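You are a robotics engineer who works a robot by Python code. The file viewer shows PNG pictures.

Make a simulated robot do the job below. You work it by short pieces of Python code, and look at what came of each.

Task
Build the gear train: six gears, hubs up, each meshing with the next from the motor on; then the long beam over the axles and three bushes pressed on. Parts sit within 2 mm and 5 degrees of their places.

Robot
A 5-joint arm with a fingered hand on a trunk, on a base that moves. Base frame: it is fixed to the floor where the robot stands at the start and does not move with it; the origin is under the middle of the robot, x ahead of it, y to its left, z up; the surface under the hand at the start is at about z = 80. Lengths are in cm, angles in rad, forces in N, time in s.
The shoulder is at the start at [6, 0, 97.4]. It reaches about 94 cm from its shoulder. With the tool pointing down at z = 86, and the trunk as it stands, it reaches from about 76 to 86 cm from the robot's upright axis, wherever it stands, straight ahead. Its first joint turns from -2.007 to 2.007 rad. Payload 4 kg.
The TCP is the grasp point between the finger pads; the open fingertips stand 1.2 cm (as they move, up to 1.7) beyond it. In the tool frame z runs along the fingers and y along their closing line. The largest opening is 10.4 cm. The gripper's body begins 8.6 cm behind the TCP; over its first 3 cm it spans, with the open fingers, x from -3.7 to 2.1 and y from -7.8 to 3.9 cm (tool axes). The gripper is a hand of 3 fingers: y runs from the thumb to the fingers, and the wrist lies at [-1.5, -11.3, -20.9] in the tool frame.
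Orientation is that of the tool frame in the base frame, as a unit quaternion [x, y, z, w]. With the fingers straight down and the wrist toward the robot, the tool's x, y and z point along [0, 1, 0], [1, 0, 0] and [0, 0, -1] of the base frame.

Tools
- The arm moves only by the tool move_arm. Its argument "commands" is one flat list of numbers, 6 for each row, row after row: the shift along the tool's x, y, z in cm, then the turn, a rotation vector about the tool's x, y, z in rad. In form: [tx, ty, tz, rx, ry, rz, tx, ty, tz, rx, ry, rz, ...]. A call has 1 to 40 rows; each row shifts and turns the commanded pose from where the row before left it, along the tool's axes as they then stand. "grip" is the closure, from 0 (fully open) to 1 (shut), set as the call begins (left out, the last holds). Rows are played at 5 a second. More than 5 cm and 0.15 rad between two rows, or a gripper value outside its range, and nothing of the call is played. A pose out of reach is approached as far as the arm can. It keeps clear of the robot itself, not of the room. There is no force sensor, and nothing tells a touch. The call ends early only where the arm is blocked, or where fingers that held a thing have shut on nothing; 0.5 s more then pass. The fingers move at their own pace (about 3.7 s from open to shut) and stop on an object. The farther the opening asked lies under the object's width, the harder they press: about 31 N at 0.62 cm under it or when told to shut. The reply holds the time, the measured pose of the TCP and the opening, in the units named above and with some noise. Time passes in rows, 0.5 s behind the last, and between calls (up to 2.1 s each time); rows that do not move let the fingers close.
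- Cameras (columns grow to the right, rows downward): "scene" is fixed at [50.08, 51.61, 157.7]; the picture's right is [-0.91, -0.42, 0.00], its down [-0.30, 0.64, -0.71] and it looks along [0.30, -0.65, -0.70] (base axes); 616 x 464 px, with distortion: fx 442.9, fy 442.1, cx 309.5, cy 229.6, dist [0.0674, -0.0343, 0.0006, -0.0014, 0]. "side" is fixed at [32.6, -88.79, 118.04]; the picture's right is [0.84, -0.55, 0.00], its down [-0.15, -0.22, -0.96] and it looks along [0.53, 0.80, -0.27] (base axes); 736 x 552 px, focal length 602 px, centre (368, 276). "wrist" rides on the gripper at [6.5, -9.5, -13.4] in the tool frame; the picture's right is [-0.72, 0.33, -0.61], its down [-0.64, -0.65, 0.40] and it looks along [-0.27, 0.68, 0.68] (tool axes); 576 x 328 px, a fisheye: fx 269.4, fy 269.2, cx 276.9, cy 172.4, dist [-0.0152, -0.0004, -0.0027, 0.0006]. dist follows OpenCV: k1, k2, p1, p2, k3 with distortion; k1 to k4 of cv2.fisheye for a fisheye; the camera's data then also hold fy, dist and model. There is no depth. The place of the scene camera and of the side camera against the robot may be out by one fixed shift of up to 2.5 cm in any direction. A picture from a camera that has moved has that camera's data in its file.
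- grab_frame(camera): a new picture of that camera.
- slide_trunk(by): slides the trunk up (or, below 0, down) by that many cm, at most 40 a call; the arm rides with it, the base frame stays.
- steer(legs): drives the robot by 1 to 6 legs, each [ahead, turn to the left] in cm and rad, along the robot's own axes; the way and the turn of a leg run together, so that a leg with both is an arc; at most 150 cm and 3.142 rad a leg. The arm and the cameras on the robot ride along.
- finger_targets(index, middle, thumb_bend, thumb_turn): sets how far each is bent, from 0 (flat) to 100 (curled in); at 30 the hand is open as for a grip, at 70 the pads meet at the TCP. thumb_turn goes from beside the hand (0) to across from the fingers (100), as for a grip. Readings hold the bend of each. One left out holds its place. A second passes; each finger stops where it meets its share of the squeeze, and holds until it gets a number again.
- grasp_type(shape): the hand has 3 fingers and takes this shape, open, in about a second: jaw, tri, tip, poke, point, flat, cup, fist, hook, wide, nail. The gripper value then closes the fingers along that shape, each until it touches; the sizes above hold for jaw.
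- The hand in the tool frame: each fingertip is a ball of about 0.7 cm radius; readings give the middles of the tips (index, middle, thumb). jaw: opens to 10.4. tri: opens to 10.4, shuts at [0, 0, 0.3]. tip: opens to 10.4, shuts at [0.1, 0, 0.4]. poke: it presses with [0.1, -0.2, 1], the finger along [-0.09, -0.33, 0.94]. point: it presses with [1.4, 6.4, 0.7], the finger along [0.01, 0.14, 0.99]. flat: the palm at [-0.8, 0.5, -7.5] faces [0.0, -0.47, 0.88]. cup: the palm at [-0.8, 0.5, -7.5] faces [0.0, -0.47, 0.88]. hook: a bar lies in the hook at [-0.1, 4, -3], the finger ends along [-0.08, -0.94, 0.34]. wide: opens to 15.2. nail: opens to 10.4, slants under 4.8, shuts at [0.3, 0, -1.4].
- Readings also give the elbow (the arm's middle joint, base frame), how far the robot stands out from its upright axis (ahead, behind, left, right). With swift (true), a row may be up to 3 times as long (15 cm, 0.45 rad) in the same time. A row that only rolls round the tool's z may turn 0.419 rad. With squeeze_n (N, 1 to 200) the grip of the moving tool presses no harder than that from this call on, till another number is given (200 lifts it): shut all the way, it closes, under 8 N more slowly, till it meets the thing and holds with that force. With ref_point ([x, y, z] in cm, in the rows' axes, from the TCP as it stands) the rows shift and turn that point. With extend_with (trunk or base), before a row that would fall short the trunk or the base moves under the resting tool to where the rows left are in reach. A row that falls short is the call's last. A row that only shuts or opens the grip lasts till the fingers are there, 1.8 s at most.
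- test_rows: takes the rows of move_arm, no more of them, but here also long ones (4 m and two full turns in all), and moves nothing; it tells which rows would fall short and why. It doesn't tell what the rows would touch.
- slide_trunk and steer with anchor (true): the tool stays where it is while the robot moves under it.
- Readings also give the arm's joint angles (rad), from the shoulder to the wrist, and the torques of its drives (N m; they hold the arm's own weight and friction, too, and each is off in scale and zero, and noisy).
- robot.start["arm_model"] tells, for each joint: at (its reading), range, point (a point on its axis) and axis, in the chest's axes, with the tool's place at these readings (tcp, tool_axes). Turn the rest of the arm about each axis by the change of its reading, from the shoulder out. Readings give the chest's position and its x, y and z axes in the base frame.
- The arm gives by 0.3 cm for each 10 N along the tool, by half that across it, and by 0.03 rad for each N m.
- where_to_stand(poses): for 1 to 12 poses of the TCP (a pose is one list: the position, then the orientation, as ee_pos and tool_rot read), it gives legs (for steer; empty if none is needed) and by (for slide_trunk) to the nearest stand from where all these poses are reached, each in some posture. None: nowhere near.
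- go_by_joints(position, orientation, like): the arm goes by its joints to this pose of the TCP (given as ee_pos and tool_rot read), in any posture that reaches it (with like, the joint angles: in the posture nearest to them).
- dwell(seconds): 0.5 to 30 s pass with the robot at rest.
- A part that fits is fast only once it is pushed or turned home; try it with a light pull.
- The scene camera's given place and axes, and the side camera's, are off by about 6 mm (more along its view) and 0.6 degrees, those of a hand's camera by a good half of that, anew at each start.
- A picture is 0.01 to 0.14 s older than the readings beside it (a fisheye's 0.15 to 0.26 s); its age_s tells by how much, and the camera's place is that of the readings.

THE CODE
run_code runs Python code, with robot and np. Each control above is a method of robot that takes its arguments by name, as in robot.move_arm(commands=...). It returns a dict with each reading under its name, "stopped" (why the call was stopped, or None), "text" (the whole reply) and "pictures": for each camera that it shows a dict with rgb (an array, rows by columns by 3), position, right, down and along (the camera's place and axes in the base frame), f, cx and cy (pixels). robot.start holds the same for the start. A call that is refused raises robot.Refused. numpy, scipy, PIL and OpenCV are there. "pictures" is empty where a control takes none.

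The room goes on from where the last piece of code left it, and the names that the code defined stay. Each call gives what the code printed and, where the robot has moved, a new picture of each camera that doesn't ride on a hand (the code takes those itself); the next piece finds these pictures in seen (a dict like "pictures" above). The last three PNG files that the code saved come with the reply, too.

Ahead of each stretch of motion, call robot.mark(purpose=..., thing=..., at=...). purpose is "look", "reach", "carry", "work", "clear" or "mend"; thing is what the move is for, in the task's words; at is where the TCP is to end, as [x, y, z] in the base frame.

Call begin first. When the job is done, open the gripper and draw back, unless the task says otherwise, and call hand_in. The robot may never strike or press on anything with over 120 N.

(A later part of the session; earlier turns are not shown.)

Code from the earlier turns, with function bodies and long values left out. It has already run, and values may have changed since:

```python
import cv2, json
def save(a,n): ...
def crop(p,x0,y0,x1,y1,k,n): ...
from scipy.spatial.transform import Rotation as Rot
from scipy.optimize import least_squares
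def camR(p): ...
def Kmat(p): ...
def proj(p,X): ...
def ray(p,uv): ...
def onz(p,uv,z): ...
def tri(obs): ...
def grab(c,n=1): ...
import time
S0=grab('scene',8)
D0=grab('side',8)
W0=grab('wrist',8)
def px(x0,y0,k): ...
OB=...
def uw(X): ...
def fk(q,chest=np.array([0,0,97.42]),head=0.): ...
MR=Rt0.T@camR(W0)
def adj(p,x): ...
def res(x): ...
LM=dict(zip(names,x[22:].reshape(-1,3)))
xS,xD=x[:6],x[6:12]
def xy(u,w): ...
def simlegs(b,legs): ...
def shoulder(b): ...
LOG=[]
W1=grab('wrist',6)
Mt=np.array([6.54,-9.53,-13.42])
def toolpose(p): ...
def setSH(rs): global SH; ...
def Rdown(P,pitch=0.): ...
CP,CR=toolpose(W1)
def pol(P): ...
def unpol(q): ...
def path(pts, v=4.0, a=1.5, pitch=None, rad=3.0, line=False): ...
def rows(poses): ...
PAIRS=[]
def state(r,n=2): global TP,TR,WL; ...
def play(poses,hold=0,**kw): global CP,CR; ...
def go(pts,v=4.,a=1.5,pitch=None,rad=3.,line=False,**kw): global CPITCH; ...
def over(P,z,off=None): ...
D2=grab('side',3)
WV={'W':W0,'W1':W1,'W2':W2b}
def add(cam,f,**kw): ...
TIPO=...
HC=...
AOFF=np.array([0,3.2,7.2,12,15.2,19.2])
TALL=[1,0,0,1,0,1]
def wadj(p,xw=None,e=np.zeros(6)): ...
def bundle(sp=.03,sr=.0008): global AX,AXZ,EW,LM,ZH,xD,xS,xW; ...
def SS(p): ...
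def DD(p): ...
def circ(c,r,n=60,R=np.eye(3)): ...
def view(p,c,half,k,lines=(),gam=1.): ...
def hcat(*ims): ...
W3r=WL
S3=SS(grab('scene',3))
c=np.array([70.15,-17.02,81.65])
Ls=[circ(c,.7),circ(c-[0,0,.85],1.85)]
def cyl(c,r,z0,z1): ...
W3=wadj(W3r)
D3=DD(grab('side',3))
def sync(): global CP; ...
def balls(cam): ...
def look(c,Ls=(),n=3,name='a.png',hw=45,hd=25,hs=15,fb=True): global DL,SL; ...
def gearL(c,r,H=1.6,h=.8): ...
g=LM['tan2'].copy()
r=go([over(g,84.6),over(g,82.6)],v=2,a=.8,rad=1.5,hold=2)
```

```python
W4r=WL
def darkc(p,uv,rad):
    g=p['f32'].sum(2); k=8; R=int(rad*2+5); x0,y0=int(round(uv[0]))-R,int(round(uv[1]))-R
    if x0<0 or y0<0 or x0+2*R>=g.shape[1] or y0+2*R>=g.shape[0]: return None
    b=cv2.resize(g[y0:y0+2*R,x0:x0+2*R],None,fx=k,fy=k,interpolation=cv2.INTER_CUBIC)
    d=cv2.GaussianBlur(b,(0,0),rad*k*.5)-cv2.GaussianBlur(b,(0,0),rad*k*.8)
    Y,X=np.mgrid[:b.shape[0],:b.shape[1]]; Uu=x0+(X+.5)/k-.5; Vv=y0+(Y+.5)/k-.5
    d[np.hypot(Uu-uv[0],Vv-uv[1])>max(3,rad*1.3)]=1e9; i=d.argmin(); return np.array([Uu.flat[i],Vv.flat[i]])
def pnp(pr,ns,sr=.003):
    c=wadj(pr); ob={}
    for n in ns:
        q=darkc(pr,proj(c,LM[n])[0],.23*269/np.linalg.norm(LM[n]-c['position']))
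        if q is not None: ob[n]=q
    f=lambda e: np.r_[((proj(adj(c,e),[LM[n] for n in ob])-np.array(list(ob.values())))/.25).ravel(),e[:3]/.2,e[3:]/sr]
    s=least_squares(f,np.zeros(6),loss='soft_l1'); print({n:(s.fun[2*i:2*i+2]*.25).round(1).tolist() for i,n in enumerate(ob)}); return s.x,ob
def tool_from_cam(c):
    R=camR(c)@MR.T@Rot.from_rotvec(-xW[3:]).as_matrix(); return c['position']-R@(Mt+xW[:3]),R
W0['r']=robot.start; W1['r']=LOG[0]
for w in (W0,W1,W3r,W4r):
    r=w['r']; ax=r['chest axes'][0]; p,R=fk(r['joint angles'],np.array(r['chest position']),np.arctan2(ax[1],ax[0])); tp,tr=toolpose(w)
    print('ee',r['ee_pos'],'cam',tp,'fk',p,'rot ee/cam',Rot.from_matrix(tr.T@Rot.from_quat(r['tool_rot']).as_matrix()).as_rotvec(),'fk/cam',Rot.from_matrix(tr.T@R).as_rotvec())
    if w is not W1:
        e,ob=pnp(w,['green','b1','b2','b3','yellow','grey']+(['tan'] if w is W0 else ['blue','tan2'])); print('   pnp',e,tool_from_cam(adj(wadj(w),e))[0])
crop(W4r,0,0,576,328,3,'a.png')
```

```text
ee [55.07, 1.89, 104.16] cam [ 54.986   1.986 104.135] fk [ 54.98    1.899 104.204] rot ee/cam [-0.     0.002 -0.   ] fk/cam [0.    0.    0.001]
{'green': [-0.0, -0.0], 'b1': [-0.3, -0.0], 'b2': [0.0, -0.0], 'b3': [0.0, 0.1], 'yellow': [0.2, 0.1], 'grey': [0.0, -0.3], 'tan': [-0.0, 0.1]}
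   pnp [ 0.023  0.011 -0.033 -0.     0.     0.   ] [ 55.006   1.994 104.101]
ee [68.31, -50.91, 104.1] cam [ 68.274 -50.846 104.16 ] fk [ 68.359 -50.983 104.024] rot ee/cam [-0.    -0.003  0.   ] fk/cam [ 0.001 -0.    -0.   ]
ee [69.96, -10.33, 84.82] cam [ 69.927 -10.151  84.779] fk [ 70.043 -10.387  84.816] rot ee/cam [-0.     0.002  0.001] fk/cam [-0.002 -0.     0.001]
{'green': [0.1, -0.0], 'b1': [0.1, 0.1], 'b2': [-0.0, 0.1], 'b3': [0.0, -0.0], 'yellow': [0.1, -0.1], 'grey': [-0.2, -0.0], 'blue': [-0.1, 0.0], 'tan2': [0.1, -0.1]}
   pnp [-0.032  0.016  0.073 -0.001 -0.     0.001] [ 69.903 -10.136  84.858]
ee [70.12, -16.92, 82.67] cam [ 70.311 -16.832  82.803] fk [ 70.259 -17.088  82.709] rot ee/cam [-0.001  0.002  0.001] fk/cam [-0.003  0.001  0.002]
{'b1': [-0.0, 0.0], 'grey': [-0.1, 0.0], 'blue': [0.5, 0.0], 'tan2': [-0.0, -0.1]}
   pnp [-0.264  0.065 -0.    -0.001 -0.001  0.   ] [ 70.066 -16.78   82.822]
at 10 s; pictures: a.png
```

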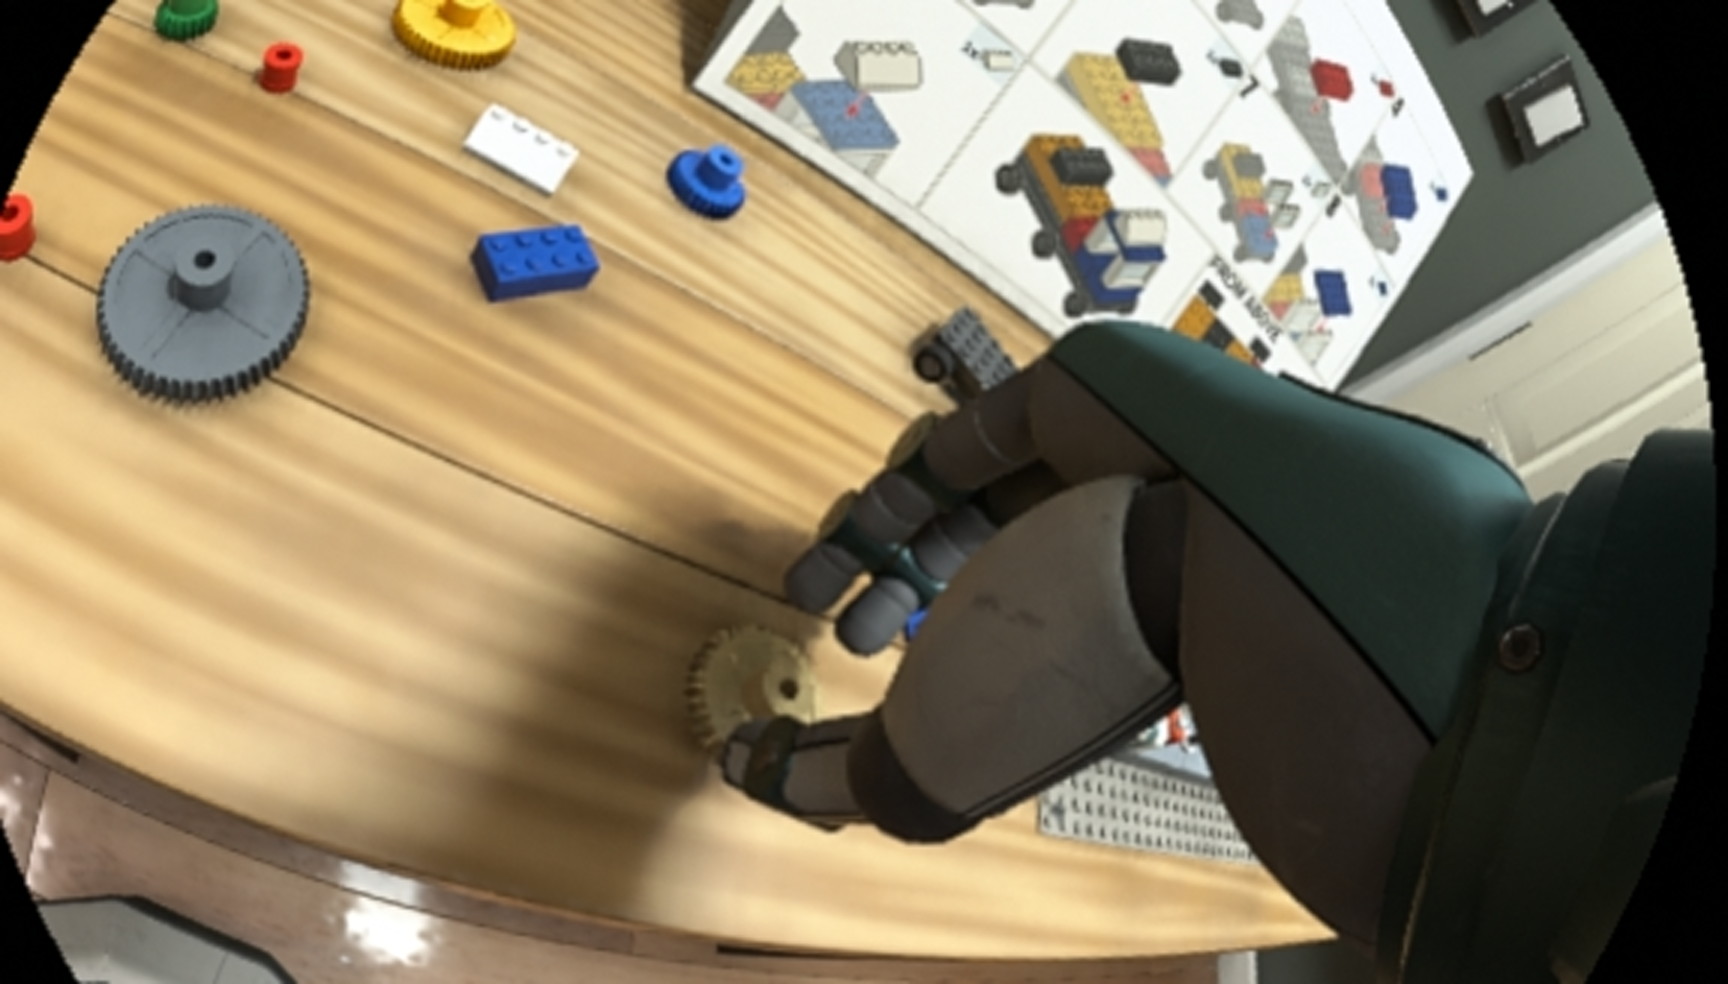

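```python
def rawpose(p):
    R=camR(p)@MR.T; return p['position']-R@Mt,R
def toolpose(p):
    if 'tp' not in p:
        r=p['r']; ax=r['chest axes'][0]; pf,Rf=fk(r['joint angles'],np.array(r['chest position']),np.arctan2(ax[1],ax[0])); pc,Rc=rawpose(p)
        R=Rot.concatenate([Rot.from_matrix(Rc),Rot.from_matrix(Rf),Rot.from_quat(r['tool_rot'])]).mean([1,1,.7]).as_matrix()
        p['tp']=(.7*np.array(r['ee_pos'])+.15*pc+.15*pf,R)
    return p['tp']
def mkcam(p,tp,tr,xw=None):
    xw=xW if xw is None else xw
    q=dict(p); q['position']=tp+tr@(Mt+xw[:3]); q['right'],q['down'],q['along']=(tr@Rot.from_rotvec(xw[3:]).as_matrix()@MR).T; q['T']=(tp,tr); return q
def wadj(p,xw=None,e=np.zeros(6)):
    tp,tr=toolpose(p); return mkcam(p,tp+e[:3],Rot.from_rotvec(e[3:]).as_matrix()@tr,xw)
def state(r,n=3):
    global WL,TP,TR
    LOG.append({k:v for k,v in r.items() if k!='pictures'}); WL=grab('wrist',n); WL['r']=LOG[-1]; TP,TR=toolpose(WL); PAIRS.append((WL,CP.copy(),CR.copy()))
    print('t',r['t'],'stop',r['stopped'],'cmd',CP,'tcp',TP,'ee',r['ee_pos'],'err(tool)',CR.T@(TP-CP),'rot',Rot.from_matrix(CR.T@TR).as_rotvec().round(4).tolist())
    print('  gap',r['finger_gap'],'bend',r['bend'],'tips',r['fingertips'],'q',r['joint angles'],'tq',r['joint torques'],'chest',r['chest position'])
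    if r['stopped']: print(r['text'])
WV['W4']=W4r
for n,q in ob.items(): OB[n]['W4']=q
f=px(280,336,12); TIPO.append(('W4',LOG[-1]['fingertips'],[dict(D=f(430,163)),dict(D=f(500,208)),dict(D=f(126,270),S=px(341,226,20)(505,318))]))
import inspect
def bundle(sp=.05,sr=.001):
    global xS,xD,xW,LM,AX,ZH,AXZ,EW
    names=[n for n in OB if not(n[0]=='a' and len(n)==3)]; ws=list(WV); nw=len(ws)
    C0=dict(S=adj(S0,xS),D=adj(D0,xD),**WV)
    X0=np.array([tri([(C0[c],uv) for c,uv in OB[n].items()])[0] for n in names])
    def unpack(x):
        e=x[31:31+6*nw].reshape(-1,6); C=dict(S=adj(S0,x[0:6]),D=adj(D0,x[6:12])); C.update({w:wadj(WV[w],x[12:18],e[i]) for i,w in enumerate(ws)})
        L=dict(zip(names,x[31+6*nw:].reshape(-1,3))); a=x[25:31]
        for i in range(6):
            q=a[:2]+AOFF[i]*np.array([np.cos(a[2]),np.sin(a[2])]); L['a%db'%(i+1)]=np.r_[q,a[3]]; L['a%dt'%(i+1)]=np.r_[q,a[4+TALL[i]]]
        return C,L,e,dict(zip('tgbm',x[21:25]))
    def res(x,show=False):
        C,L,e,Z=unpack(x); sh=x[18:21]; r=[]
        for c in C:
            ns=[n for n in OB if c in OB[n]]
            if not ns: continue
            d=proj(C[c],[L[n] for n in ns])-np.array([OB[n][c] for n in ns])
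            sg=np.array([.8 if (n[0]=='c' or n[:2]=='bT') else .5 if n[:2]=='pl' else .25 for n in ns])
            r+=list((d/sg[:,None]).ravel())
            if show: print(c,'rms',np.sqrt((d**2).mean()).round(2),{n:v.round(1).tolist() for n,v in zip(ns,d) if abs(v).max()>.55})
        r+=[(L[n][2]-Z[h])/.02 for n,h in HC.items() if n in L]
        for w,ft,os_ in TIPO:
            p,R=C[w]['T']
            for j,(t,o) in enumerate(zip(ft,os_)):
                for c in o:
                    d=proj(C[w if c=='W' else c],p+R@np.array(t))[0]-o[c]; r+=list(d/(2 if (j==2 and c=='W') else .7))
                    if show: print('  tip',w,c,d.round(1),end='')
        r+=list((x[0:3]-sh)/.5)+list((x[6:9]-sh)/.5)+list(x[3:6]/.008)+list(x[9:12]/.008)+list(x[12:15]/.3)+list(x[15:18]/.006)+list(sh/1.5)
        r+=list((e/np.r_[[sp]*3,[sr]*3]).ravel())
        return np.array(r)
    sol=least_squares(res,np.r_[xS,xD,np.zeros(6),.6,0,-1.8,80,81.8,81,80.6,80.78,-33.55,-1.146,81.65,84,85,np.zeros(6*nw),X0.ravel()],loss='soft_l1',x_scale='jac',max_nfev=40);x=sol.x
    res(x,True); xS,xD,xW=x[:6],x[6:12],x[12:18]; C,LM,EW,ZH=unpack(x); AX=np.array([LM['a%dt'%(i+1)] for i in range(6)]); AXZ=x[25:31]
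    sd=np.sqrt(np.diag(np.linalg.inv(sol.jac.T@sol.jac)))
    print('\ncost',sol.cost,'\n',x[:18].reshape(3,6).round(4).tolist(),'sd',sd[12:18],ZH,AXZ,sd[21:31],'\n',(EW*[1,1,1,100,100,100]))
bundle(); print(LM['tan2'],toolpose(W4r)[0]+EW[-1,:3])
```

```text
S rms 0.17 {'bTR': [0.2, -1.0]}
D rms 0.2 {'cFR': [0.1, -1.1]}
W rms 0.19 {'bTR': [-0.6, -0.2]}
W1 rms 0.23 {'cFR': [0.5, 0.8]}
W2 rms 0.06 {}
W4 rms 0.13 {}
  tip W S [-0.   0.1]  tip W D [0.3 0.4]  tip W W [ 0.4 -0.1]  tip W D [-0.3  0.2]  tip W W [-0.4  0. ]  tip W S [ 0.4 -0.4]  tip W D [-1.   0.4]  tip W W [ 2.5 -3.4]  tip W1 D [ 0.5 -0.2]  tip W1 D [ 1.1 -0.4]  tip W2 W [-1.4  0.6]  tip W2 D [-0.5  0.9]  tip W2 W [0.4 0.2]  tip W2 D [0.8 0.2]  tip W2 W [1.6 1.1]  tip W2 D [-0.  -0.5]  tip W4 D [-1.1  0.4]  tip W4 D [ 0.4 -0.1]  tip W4 D [-0.2 -0.8]  tip W4 S [0.4 0.1]
cost 39.53270499038348 
 [[0.8572, 0.1841, -1.671, 0.0036, 0.0088, -0.005], [0.8294, -0.1017, -1.9896, 0.0032, 0.0007, -0.005], [-0.22, 0.1755, 0.1672, 0.003, -0.0001, 0.0077]] sd [0.054 0.047 0.051 0.002 0.002 0.002] {'t': np.float64(80.01591632989678), 'g': np.float64(81.68259263268183), 'b': np.float64(80.98578543882303), 'm': np.float64(80.60676078439165)} [ 80.655 -33.672  -1.15   81.459  83.9    84.803] [0.065 0.055 0.058 0.095 0.055 0.065 0.003 0.059 0.059 0.059] 
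 [[ 0.016 -0.023 -0.016 -0.05   0.05   0.015]
 [ 0.019 -0.021 -0.084  0.007 -0.016 -0.213]
 [-0.008  0.042  0.02   0.036 -0.014  0.022]
 [-0.031  0.008  0.069  0.005 -0.024  0.042]]
[ 70.139 -17.303  81.688] [ 70.138 -16.924  82.764]
at 10 s; pictures: none, as the robot has not moved
```

```python
g=LM['tan2'].copy(); g[2]=81.62
CP=np.array([70.138,-16.924,82.74])
r=go([over(g,82.0)],v=.5,a=.4,hold=1)
r=play([],hold=5,grip=1.0,squeeze_n=10)
look(g-[0,0,.3],gearL(g,1.8))
```

```text
t 10.6 stop None cmd [ 69.996 -17.003  82.   ] tcp [ 70.072 -17.04   82.171] ee [70.09, -17.02, 82.18] err(tool) [-0.043  0.073 -0.171] rot [-0.0002, -0.0029, -0.0011]
  gap 2.91 bend [59.0, 59.0, 59.0, 100.0] tips [[0.56, 2.15, 0.45], [-1.22, 2.25, 0.41], [-0.03, -2.33, 0.29]] q [-0.756, 0.105, 0.0, 2.457, 0.0, -0.066, -0.005] tq [-0.35, -8.78, -0.15, -4.98, 0.1, -0.75, 0.03] chest [24.48, -17.88, 97.24]
t 12.8 stop None cmd [ 69.996 -17.003  82.   ] tcp [ 70.06  -17.031  82.177] ee [70.08, -17.01, 82.19] err(tool) [-0.034  0.062 -0.177] rot [0.0011, -0.0029, -0.0011]
  gap 0.59 bend [68.0, 68.0, 68.0, 100.0] tips [[0.75, 1.12, 0.4], [-1.09, 1.0, 0.39], [0.2, -0.89, 0.15]] q [-0.756, 0.105, 0.0, 2.457, 0.0, -0.065, -0.005] tq [-0.26, -8.84, -0.13, -4.99, 0.1, -0.64, 0.01] chest [24.48, -17.88, 97.24]
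view px(219,182,6)
view px(280,337,12)
view px(342,226,20)
at 13 s; pictures: scene, side, a.png
```

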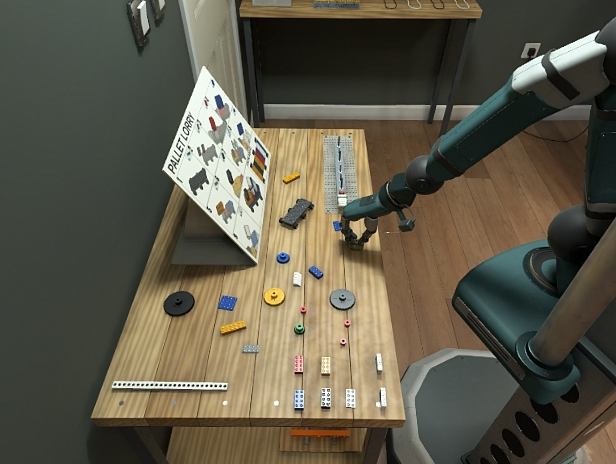

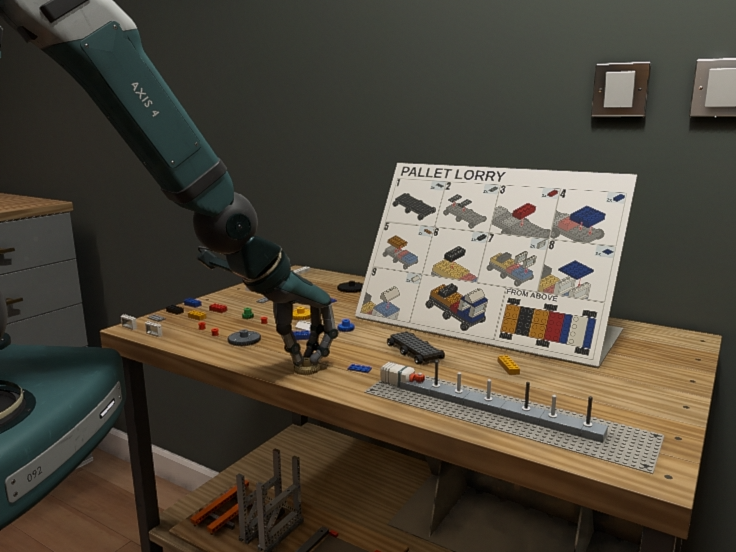

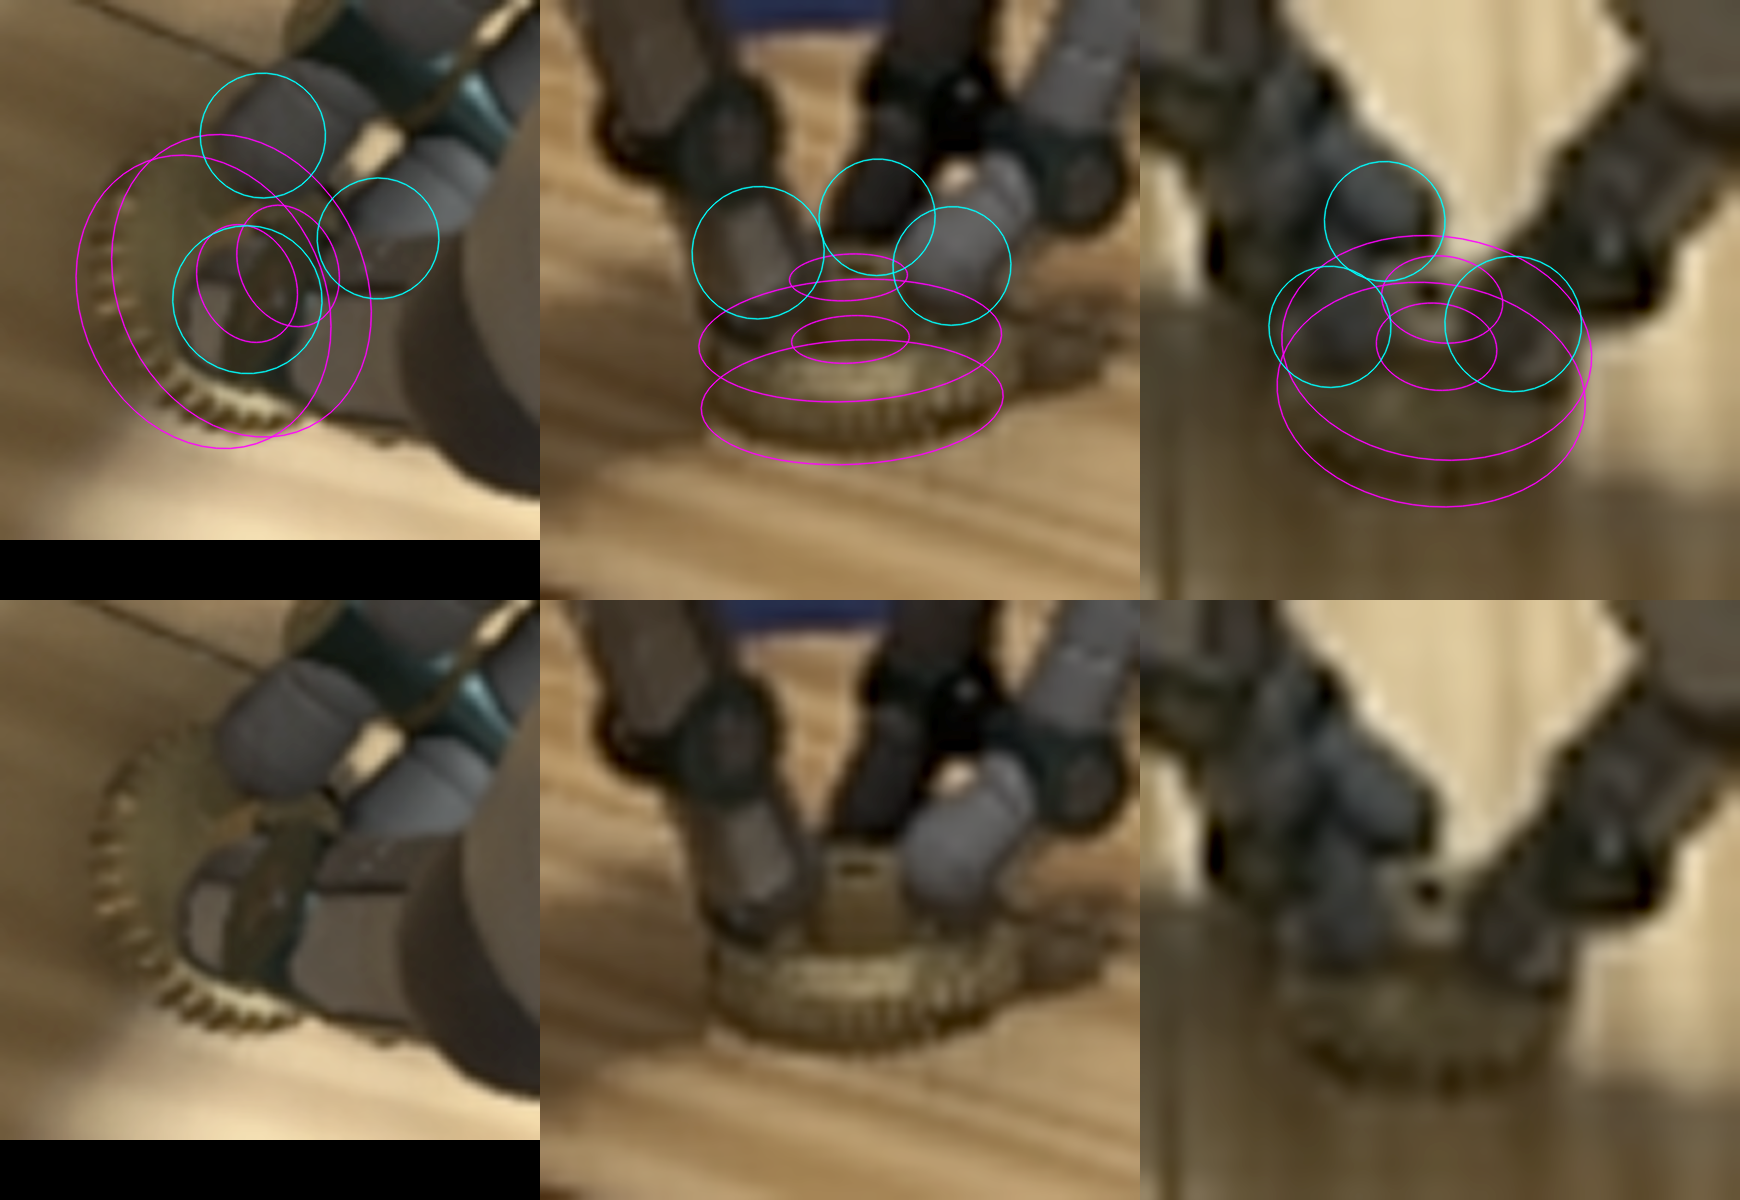

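```python
from scipy.ndimage import map_coordinates, gaussian_filter, gaussian_filter1d
def cast(o,d,prof):
    # o,d in the object's frame; prof: list of (z,r); gives t, part index, point
    N=len(d); T=np.full(N,np.inf); I=np.full(N,-1); dxy=d[:,0]**2+d[:,1]**2; od=o[0]*d[:,0]+o[1]*d[:,1]; oo=o[0]**2+o[1]**2
    for i in range(len(prof)-1):
        (z0,r0),(z1,r1)=prof[i],prof[i+1]
        if abs(z1-z0)<1e-6:
            t=(z0-o[2])/d[:,2]; rr=oo+2*t*od+t*t*dxy; m=(rr>=min(r0,r1)**2)&(rr<=max(r0,r1)**2)&(t<T)&(t>0); T[m]=t[m]; I[m]=i
        else:
            k=(r1-r0)/(z1-z0); e=r0+k*(o[2]-z0); a=dxy-(k*d[:,2])**2; b=od-e*k*d[:,2]; c=oo-e*e; D=b*b-a*c; ok=D>0; s=np.sqrt(np.maximum(D,0))
            for sg in(-1,1):
                t=(-b+sg*s)/a; z=o[2]+t*d[:,2]; m=ok&(z>=min(z0,z1))&(z<=max(z0,z1))&(t<T)&(t>0); T[m]=t[m]; I[m]=i
    return T,I,o+d*np.where(I>=0,T,0)[:,None]
class ROI:
    def __init__(s,cam,c,rad,ss=3,blur=.6,mask=None,hy=None):
        s.cam=cam; uv=proj(cam,c)[0]; sc=cam['f']/np.linalg.norm(c-cam['position'])*1.15; h=int(rad*sc)+4; v=h if hy is None else int(hy*sc)+4
        H,W=cam['rgb'].shape[:2]; s.x0,s.y0=max(0,int(uv[0])-h),max(0,int(uv[1])-v); s.x1,s.y1=min(W,int(uv[0])+h+1),min(H,int(uv[1])+v+1)
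        s.img=cam['f32'][s.y0:s.y1,s.x0:s.x1]; s.h,s.w=s.img.shape[:2]; s.ss=ss; s.blur=blur
        Y,X=np.mgrid[:s.h*ss,:s.w*ss]; rg=np.random.default_rng(0)
        s.d=ray(cam,np.c_[(s.x0+(X+((Y%ss)+.5)/ss)/ss-.5).ravel(),(s.y0+(Y+((X%ss)+.5)/ss)/ss-.5).ravel()])
        s.ok=np.ones((s.h,s.w),bool) if mask is None else ~mask[s.y0:s.y1,s.x0:s.x1]
    def down(s,a):
        a=cv2.resize(a.reshape(s.h*s.ss,s.w*s.ss).astype(np.float32),(s.w,s.h),interpolation=cv2.INTER_AREA); return cv2.GaussianBlur(a,(0,0),s.blur)
    def layers(s,objs,o=None,Rc=None):
        o=s.cam['position'] if o is None else o; d=s.d if Rc is None else s.d@Rc.T
        T=np.full(len(d),np.inf); L=np.zeros(len(d),int); n=1
        for c,R,prof,lab in objs:
            t,I,_=cast(R.T@(o-c),d@R,prof); m=t<T; T[m]=t[m]; L[m]=np.array(lab)[I[m]]; n=max(n,max(lab)+1)
        return np.stack([s.down(L==i) for i in range(n)],-1)
    def colors(s,A,sig=2.5):
        # smooth local colour of each layer
        n=A.shape[-1]; ok=s.ok.astype(np.float32); Af=A[s.ok]
        g=np.linalg.solve(Af.T@Af+1e-2*np.eye(n),Af.T@s.img[s.ok]+1e-2*s.img[s.ok].mean(0))
        M=gaussian_filter(A[...,:,None]*A[...,None,:]*ok[...,None,None],(sig,sig,0,0))+.01*np.eye(n)
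        B=gaussian_filter(A[...,:,None]*s.img[...,None,:]*ok[...,None,None],(sig,sig,0,0))+.01*g
        return np.linalg.solve(M,B)
    def resid(s,A):
        s.syn=(A[...,None]*s.colors(A)).sum(2); return (s.syn-s.img)[s.ok].ravel()
    def show(s,size=450):
        k=size/max(s.h,s.w); f=lambda a:(255*(np.clip(cv2.resize(a.astype(np.float32),None,fx=k,fy=k,interpolation=cv2.INTER_CUBIC),0,255)/255)**.8).astype(np.uint8)
        return np.vstack([f(s.img),f(s.syn*s.ok[...,None])])
def gn(fun,x0,step,prior=None,it=8,c=12.,sig=12.):
    x=np.array(x0,float); x0=x.copy(); step=np.array(step,float); pr=np.zeros(len(x)) if prior is None else 1/np.array(prior,float)**2
    cost=lambda r,x:(2*c*c*(np.sqrt(1+(r/c)**2)-1)).sum()/sig**2+((x-x0)**2*pr).sum()
    r=fun(x)
    for _ in range(it):
        J=np.stack([(fun(x+e*h)-fun(x-e*h))/(2*h) for e,h in zip(np.eye(len(x)),step)],1); w=1/np.sqrt(1+(r/c)**2)/sig**2
        H=J.T@(J*w[:,None])+np.diag(pr); dx=-np.linalg.solve(H,J.T@(w*r)+pr*(x-x0))
        best=(cost(r,x),0,r)
        for a in (1,2,4):
            rn=fun(x+a*dx); cn=cost(rn,x+a*dx)
            if cn<best[0]: best=(cn,a,rn)
            else: break
        x=x+best[1]*dx; r=best[2]
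        if (abs(best[1]*dx)<step*.15).all(): break
    fun(x); return x,np.sqrt(np.diag(np.linalg.inv(H))),best[0]
GP=[0.02,.12,.15,1.6,.8,.7]
def gearO(c,R,r,gp=None):
    dr,br,bz,H,h,rh=GP if gp is None else gp
    return (np.array(c),R,[(0,0),(0,r+dr-br),(bz,r+dr),(h-bz,r+dr),(h,r+dr-br),(h,rh),(H,rh),(H,.24),(H+.05,.24),(H+.05,0)],[1,1,1,2,2,3,4,5,5])
def tiltR(a,b): return Rot.from_rotvec([a,b,0]).as_matrix()
iw=list(WV)
for n,r_,ws in [('grey',2.6,['W2','W4']),('tan2',1.8,['W2']),('blue',1.4,['W2','W4']),('yellow',2.2,['W2'])]:
    c=np.r_[LM[n][:2],80.016]; cams=[wadj(WV[w],None,EW[iw.index(w)]) for w in ws]+[DD(D0 if n!='tan2' else D2)]
    im=[]
    for cam in cams:
        R_=ROI(cam,c+[0,0,.7],r_+.3); t0=time.time()
        x,sd,cs=gn(lambda x:R_.resid(R_.layers([gearO(x[:3],np.eye(3),r_,x[3:])])),np.r_[c,GP],[.02]*9,[.05]*3+[.2]*6)
        print(n,x[:3]-c,x[3:],round(time.time()-t0,1)); im.append(R_.show())
    if n in('grey','blue'): save(hcat(*im),n+'.png')
```

```text
grey [-0.02  -0.003 -0.04 ] [-0.055  0.12  -0.087  1.709  0.835  0.706] 3.2
grey [-0.005  0.013  0.071] [-0.032  0.12  -0.122  1.554  0.637  0.693] 2.5
grey [-0.01   0.024  0.037] [-0.005  0.12   0.012  1.611  0.688  0.661] 0.4
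tan2 [-0.042  0.011  0.026] [-0.14  -0.063  0.001  1.668  0.782  0.683] 0.9
tan2 [-0.005 -0.008  0.088] [ 0.006  0.12  -0.008  1.592  0.703  0.698] 0.4
blue [ 0.06  -0.008  0.019] [0.01  0.12  0.018 1.592 0.708 0.695] 0.4
blue [-0.019  0.007  0.056] [ 0.012  0.075 -0.001  1.57   0.683  0.686] 0.4
blue [0.003 0.02  0.035] [0.019 0.097 0.059 1.579 0.711 0.68 ] 0.2
yellow [0.057 0.051 0.051] [ 0.011  0.12  -0.043  1.525  0.655  0.693] 0.8
yellow [-0.006  0.056 -0.037] [-0.006  0.12  -0.007  1.686  0.758  0.7  ] 0.4
at 13 s; pictures: grey.png, blue.png
```

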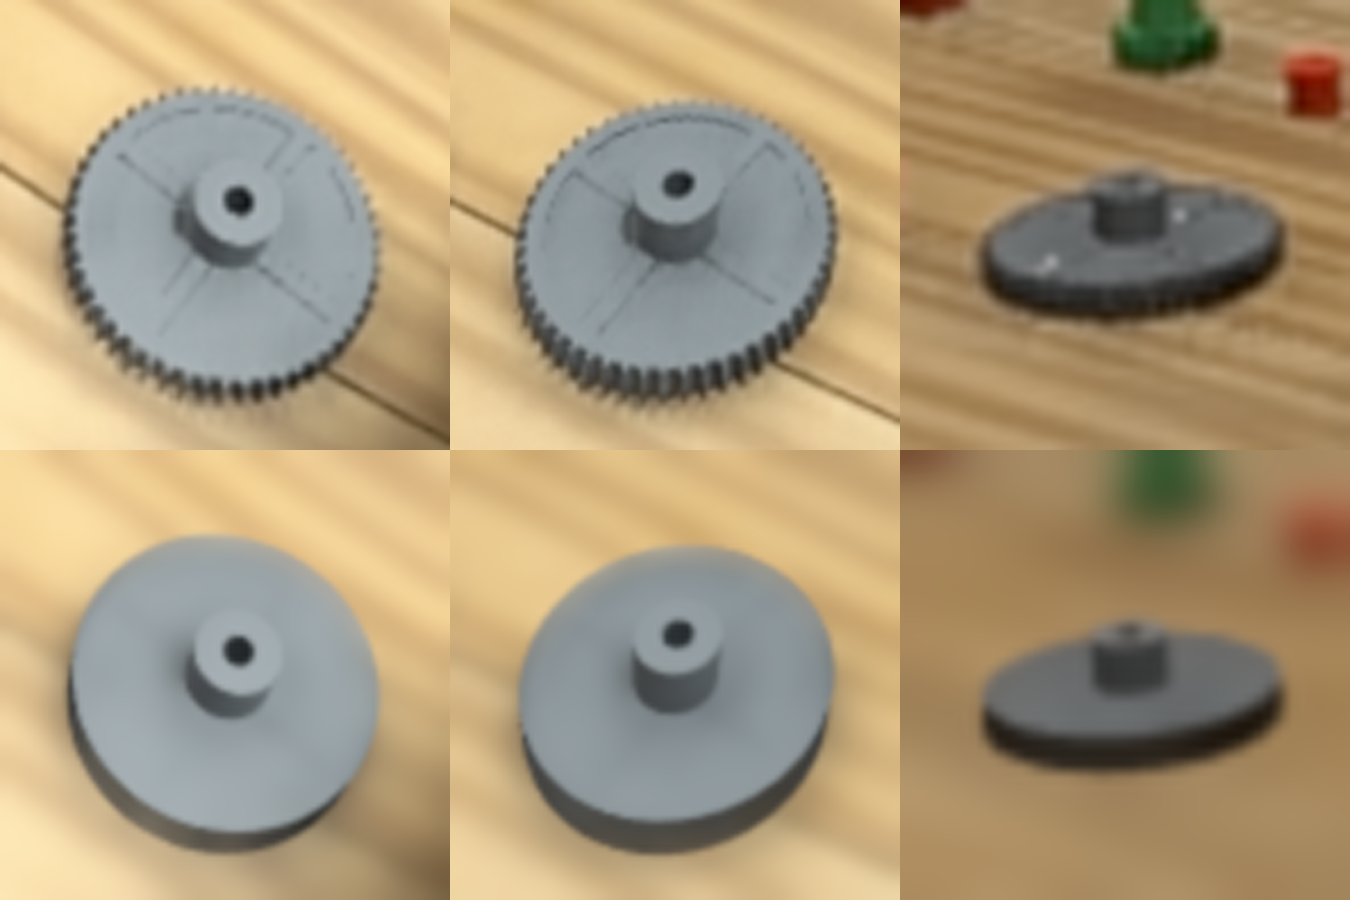

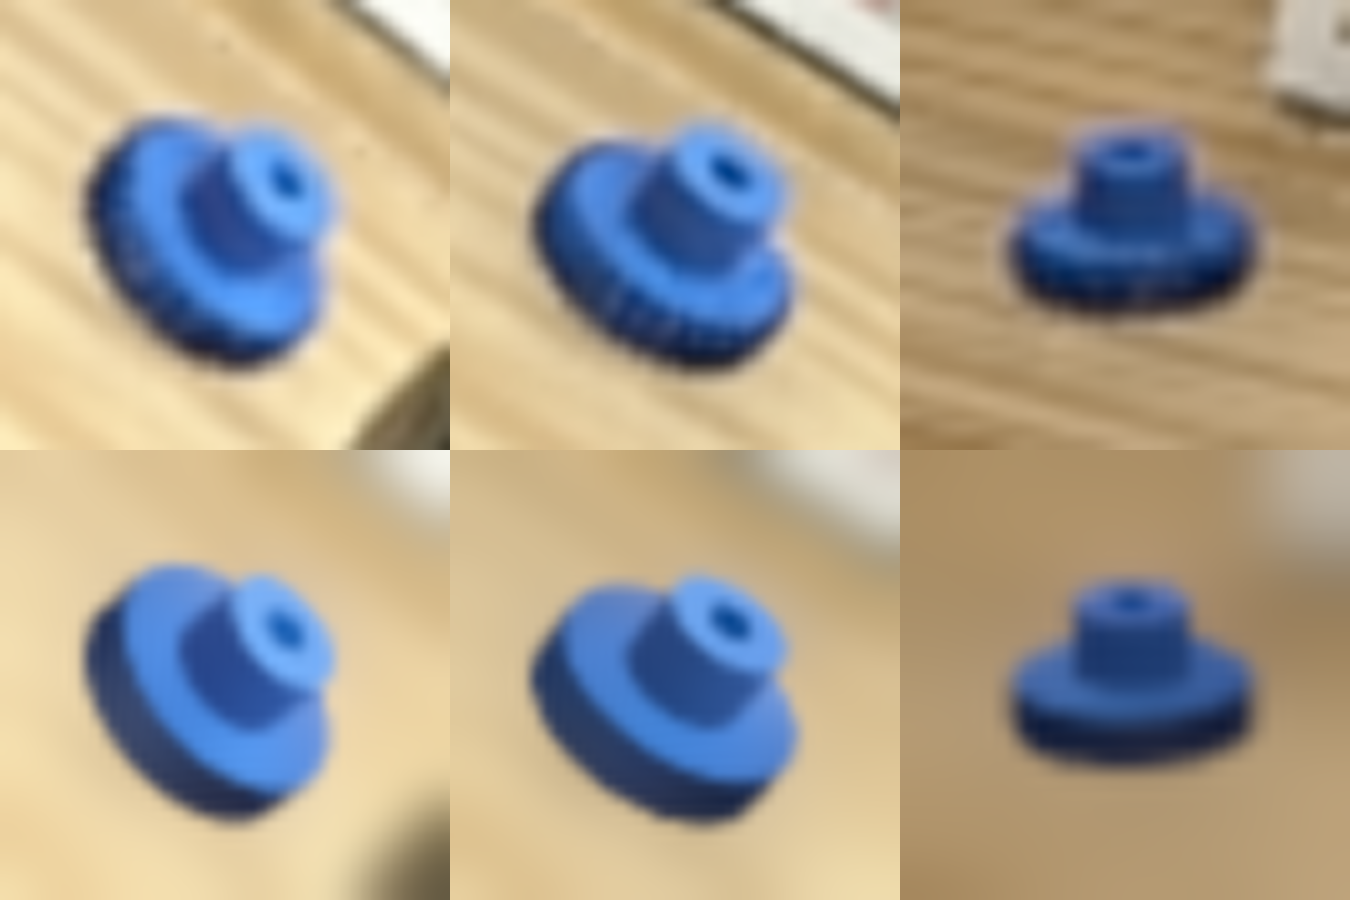

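```python
def gearO(c,R,r,gp=None):
    return (np.array(c),R,[(.05,0),(.05,r-.01),(.75,r-.01),(.75,.695),(1.62,.695),(1.62,.24),(1.67,.24),(1.67,0)],[1,1,2,3,4,5,5])
def caps(ft):
    i,m,t=[np.array(x) for x in ft]; o=[]
    def chain(p,r0,segs):
        for d,r1 in segs:
            for a in np.linspace(0,1,9): o.append((p+a*np.array(d),r0+(r1-r0)*a**2))
            p=p+np.array(d); r0=r1
    chain(i+[-.05,.05,0],.76,[((.15,.85,-2.0),1.1),((.2,.6,-2.5),1.15),((.3,-.5,-4),1.2)])
    chain(m,.8,[((-.2,1.3,-1.7),1.2),((-.2,1.,-2.6),1.2),((-.3,-1,-4),1.2)])
    chain(t,.83,[((.05,-.9,-2.2),1.12),((.15,-1.2,-3.2),1.25),((.1,-1,-4.5),1.9)])
    return o
def fmask(cam,T=None,ft=None):
    tp,tr=(TP,TR) if T is None else T; m=np.zeros(cam['rgb'].shape[:2],np.uint8)
    for p,rr in caps(LOG[-1]['fingertips'] if ft is None else ft):
        c=tp+tr@p; d=c-cam['position']; d/=np.linalg.norm(d); a=np.cross(d,[0,0,1]); a/=np.linalg.norm(a)
        cv2.fillPoly(m,[(proj(cam,circ(c,rr,20,np.c_[a,np.cross(d,a),d]))*16).astype(np.int32)],1,8,4)
    return m>0
def fitobj(mk,c0,rad,cams,zc=.6,tilt=.1,extra=(),name='b.png',pp=.3,masks=None,t0=(0,0),size=450):
    Rs=[ROI(cam,np.array(c0)+[0,0,zc],rad,mask=fmask(cam) if masks is None else masks[i],ss=3 if cam.get('model')=='fisheye' else 4) for i,cam in enumerate(cams)]
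    f=lambda x:np.concatenate([R_.resid(R_.layers([mk(x[:3],tiltR(*x[3:5]))]+list(extra))) for R_ in Rs])
    x,sd,cs=gn(f,np.r_[c0,t0],[.03]*3+[.02]*2,list(np.ones(3)*pp)+[tilt]*2,it=12)
    save(hcat(*[R_.show(size) for R_ in Rs]),name); print('fit',x,'sd',sd,'cost',round(cs,1)); return x
x=fitobj(lambda c,R:gearO(c,R,1.8),[70.2,-17.25,80.03],2.1,[wadj(WL),DD(DL),SS(SL)])
print('in tool',TR.T@(x[:3]-TP),TR.T@tiltR(*x[3:])[:,2])
```

```text
fit [ 70.387 -17.424  79.969  -0.069   0.016] sd [0.008 0.009 0.008 0.006 0.005] cost 4297.6
in tool [-0.41   0.297  2.209] [ 0.064  0.02  -0.998]
at 13 s; pictures: b.png
```

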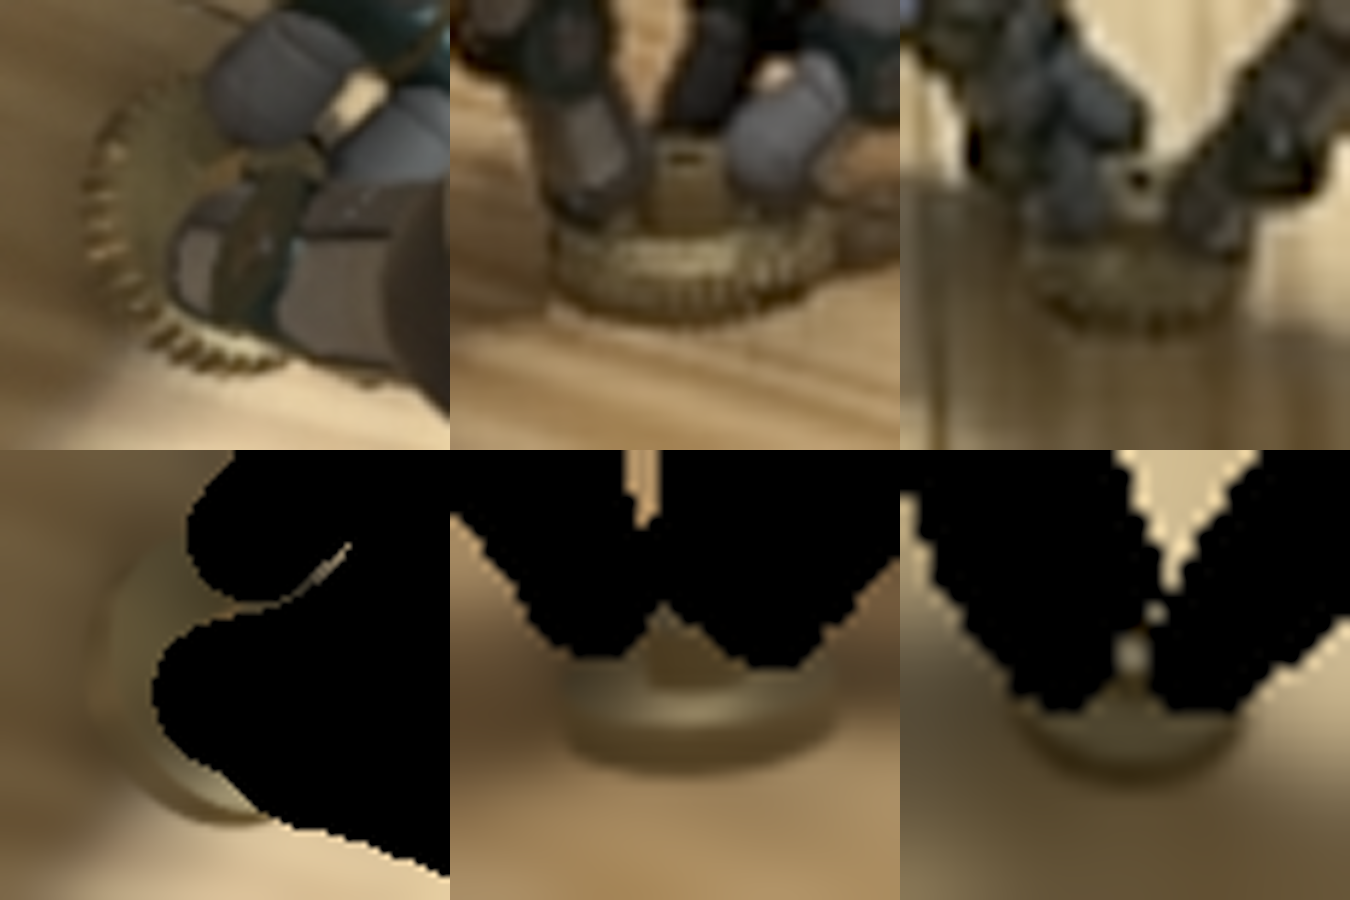

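```python
robot.mark(purpose='carry',thing='first gear (tan)',at=over(AX[0],83.6).tolist())
r=go([CP+[0,0,1.5]],v=.8,a=.5,hold=2)
c=TP+TR@np.array([-.25,.3,2.15])
look(c+[0,0,1.2],gearL(c+[0,0,1.6],1.8),fb=False)
x=fitobj(lambda c,R:gearO(c,R,1.8),c,2.1,[wadj(WL),DD(DL),SS(SL)])
print('in tool',TR.T@(x[:3]-TP),TR.T@tiltR(*x[3:])[:,2])
```

```text
t 14.1 stop stopped in row 6: the held thing left the tool; the commanded pose is now the measured one cmd [ 69.996 -17.003  83.5  ] tcp [ 70.036 -17.074  83.454] ee [70.06, -17.07, 83.45] err(tool) [-0.075  0.035  0.046] rot [0.0019, -0.0039, -0.0002]
  gap 0.0 bend [69.0, 71.0, 70.0, 100.0] tips [[0.61, 0.75, 0.39], [-1.1, 0.33, 0.4], [0.04, -0.55, 0.33]] q [-0.754, 0.066, 0.0, 2.449, 0.0, -0.017, -0.005] tq [-0.12, -8.37, -0.1, -5.61, 0.09, -0.78, 0.01] chest [24.48, -17.88, 97.24]
t: 14.1
ee_pos: [70.06, -17.07, 83.45]
tool_rot: [0.68, 0.734, -0.002, 0.001]
finger_gap: 0.0
shape: jaw
bend: [69.0, 71.0, 70.0, 100.0]
fingertips: [[0.61, 0.75, 0.39], [-1.1, 0.33, 0.4], [0.04, -0.55, 0.33]]
joint angles: [-0.754, 0.066, 0.0, 2.449, 0.0, -0.017, -0.005]
joint torques: [-0.12, -8.37, -0.1, -5.61, 0.09, -0.78, 0.01]
elbow: [34.63, -20.95, 130.9]
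joints allow a turn about the tool's z of: [0.0, 0.0]
trunk travel left (down, up): [-48.7, 50.3]
robot x, y, heading: [24.46, -17.86, -0.684]
stands out: [39.6, 28.6, 33.5, 32.6]
chest position: [24.48, -17.88, 97.24]
chest axes: [[0.7761, -0.6306, 0.0], [0.6306, 0.7761, -0.0001], [0.0001, 0.0001, 1.0]]
stopped in row 6: the held thing left the tool; the commanded pose is now the measured one
view px(219,179,6)
view px(281,329,12)
view px(341,223,20)
fit [ 70.144 -16.965  81.1    -0.052   0.016] sd [0.009 0.01  0.012 0.007 0.009] cost 8067.5
in tool [0.11  0.121 2.353] [ 0.047  0.018 -0.999]
at 14 s; pictures: scene, side, a.png, b.png
```

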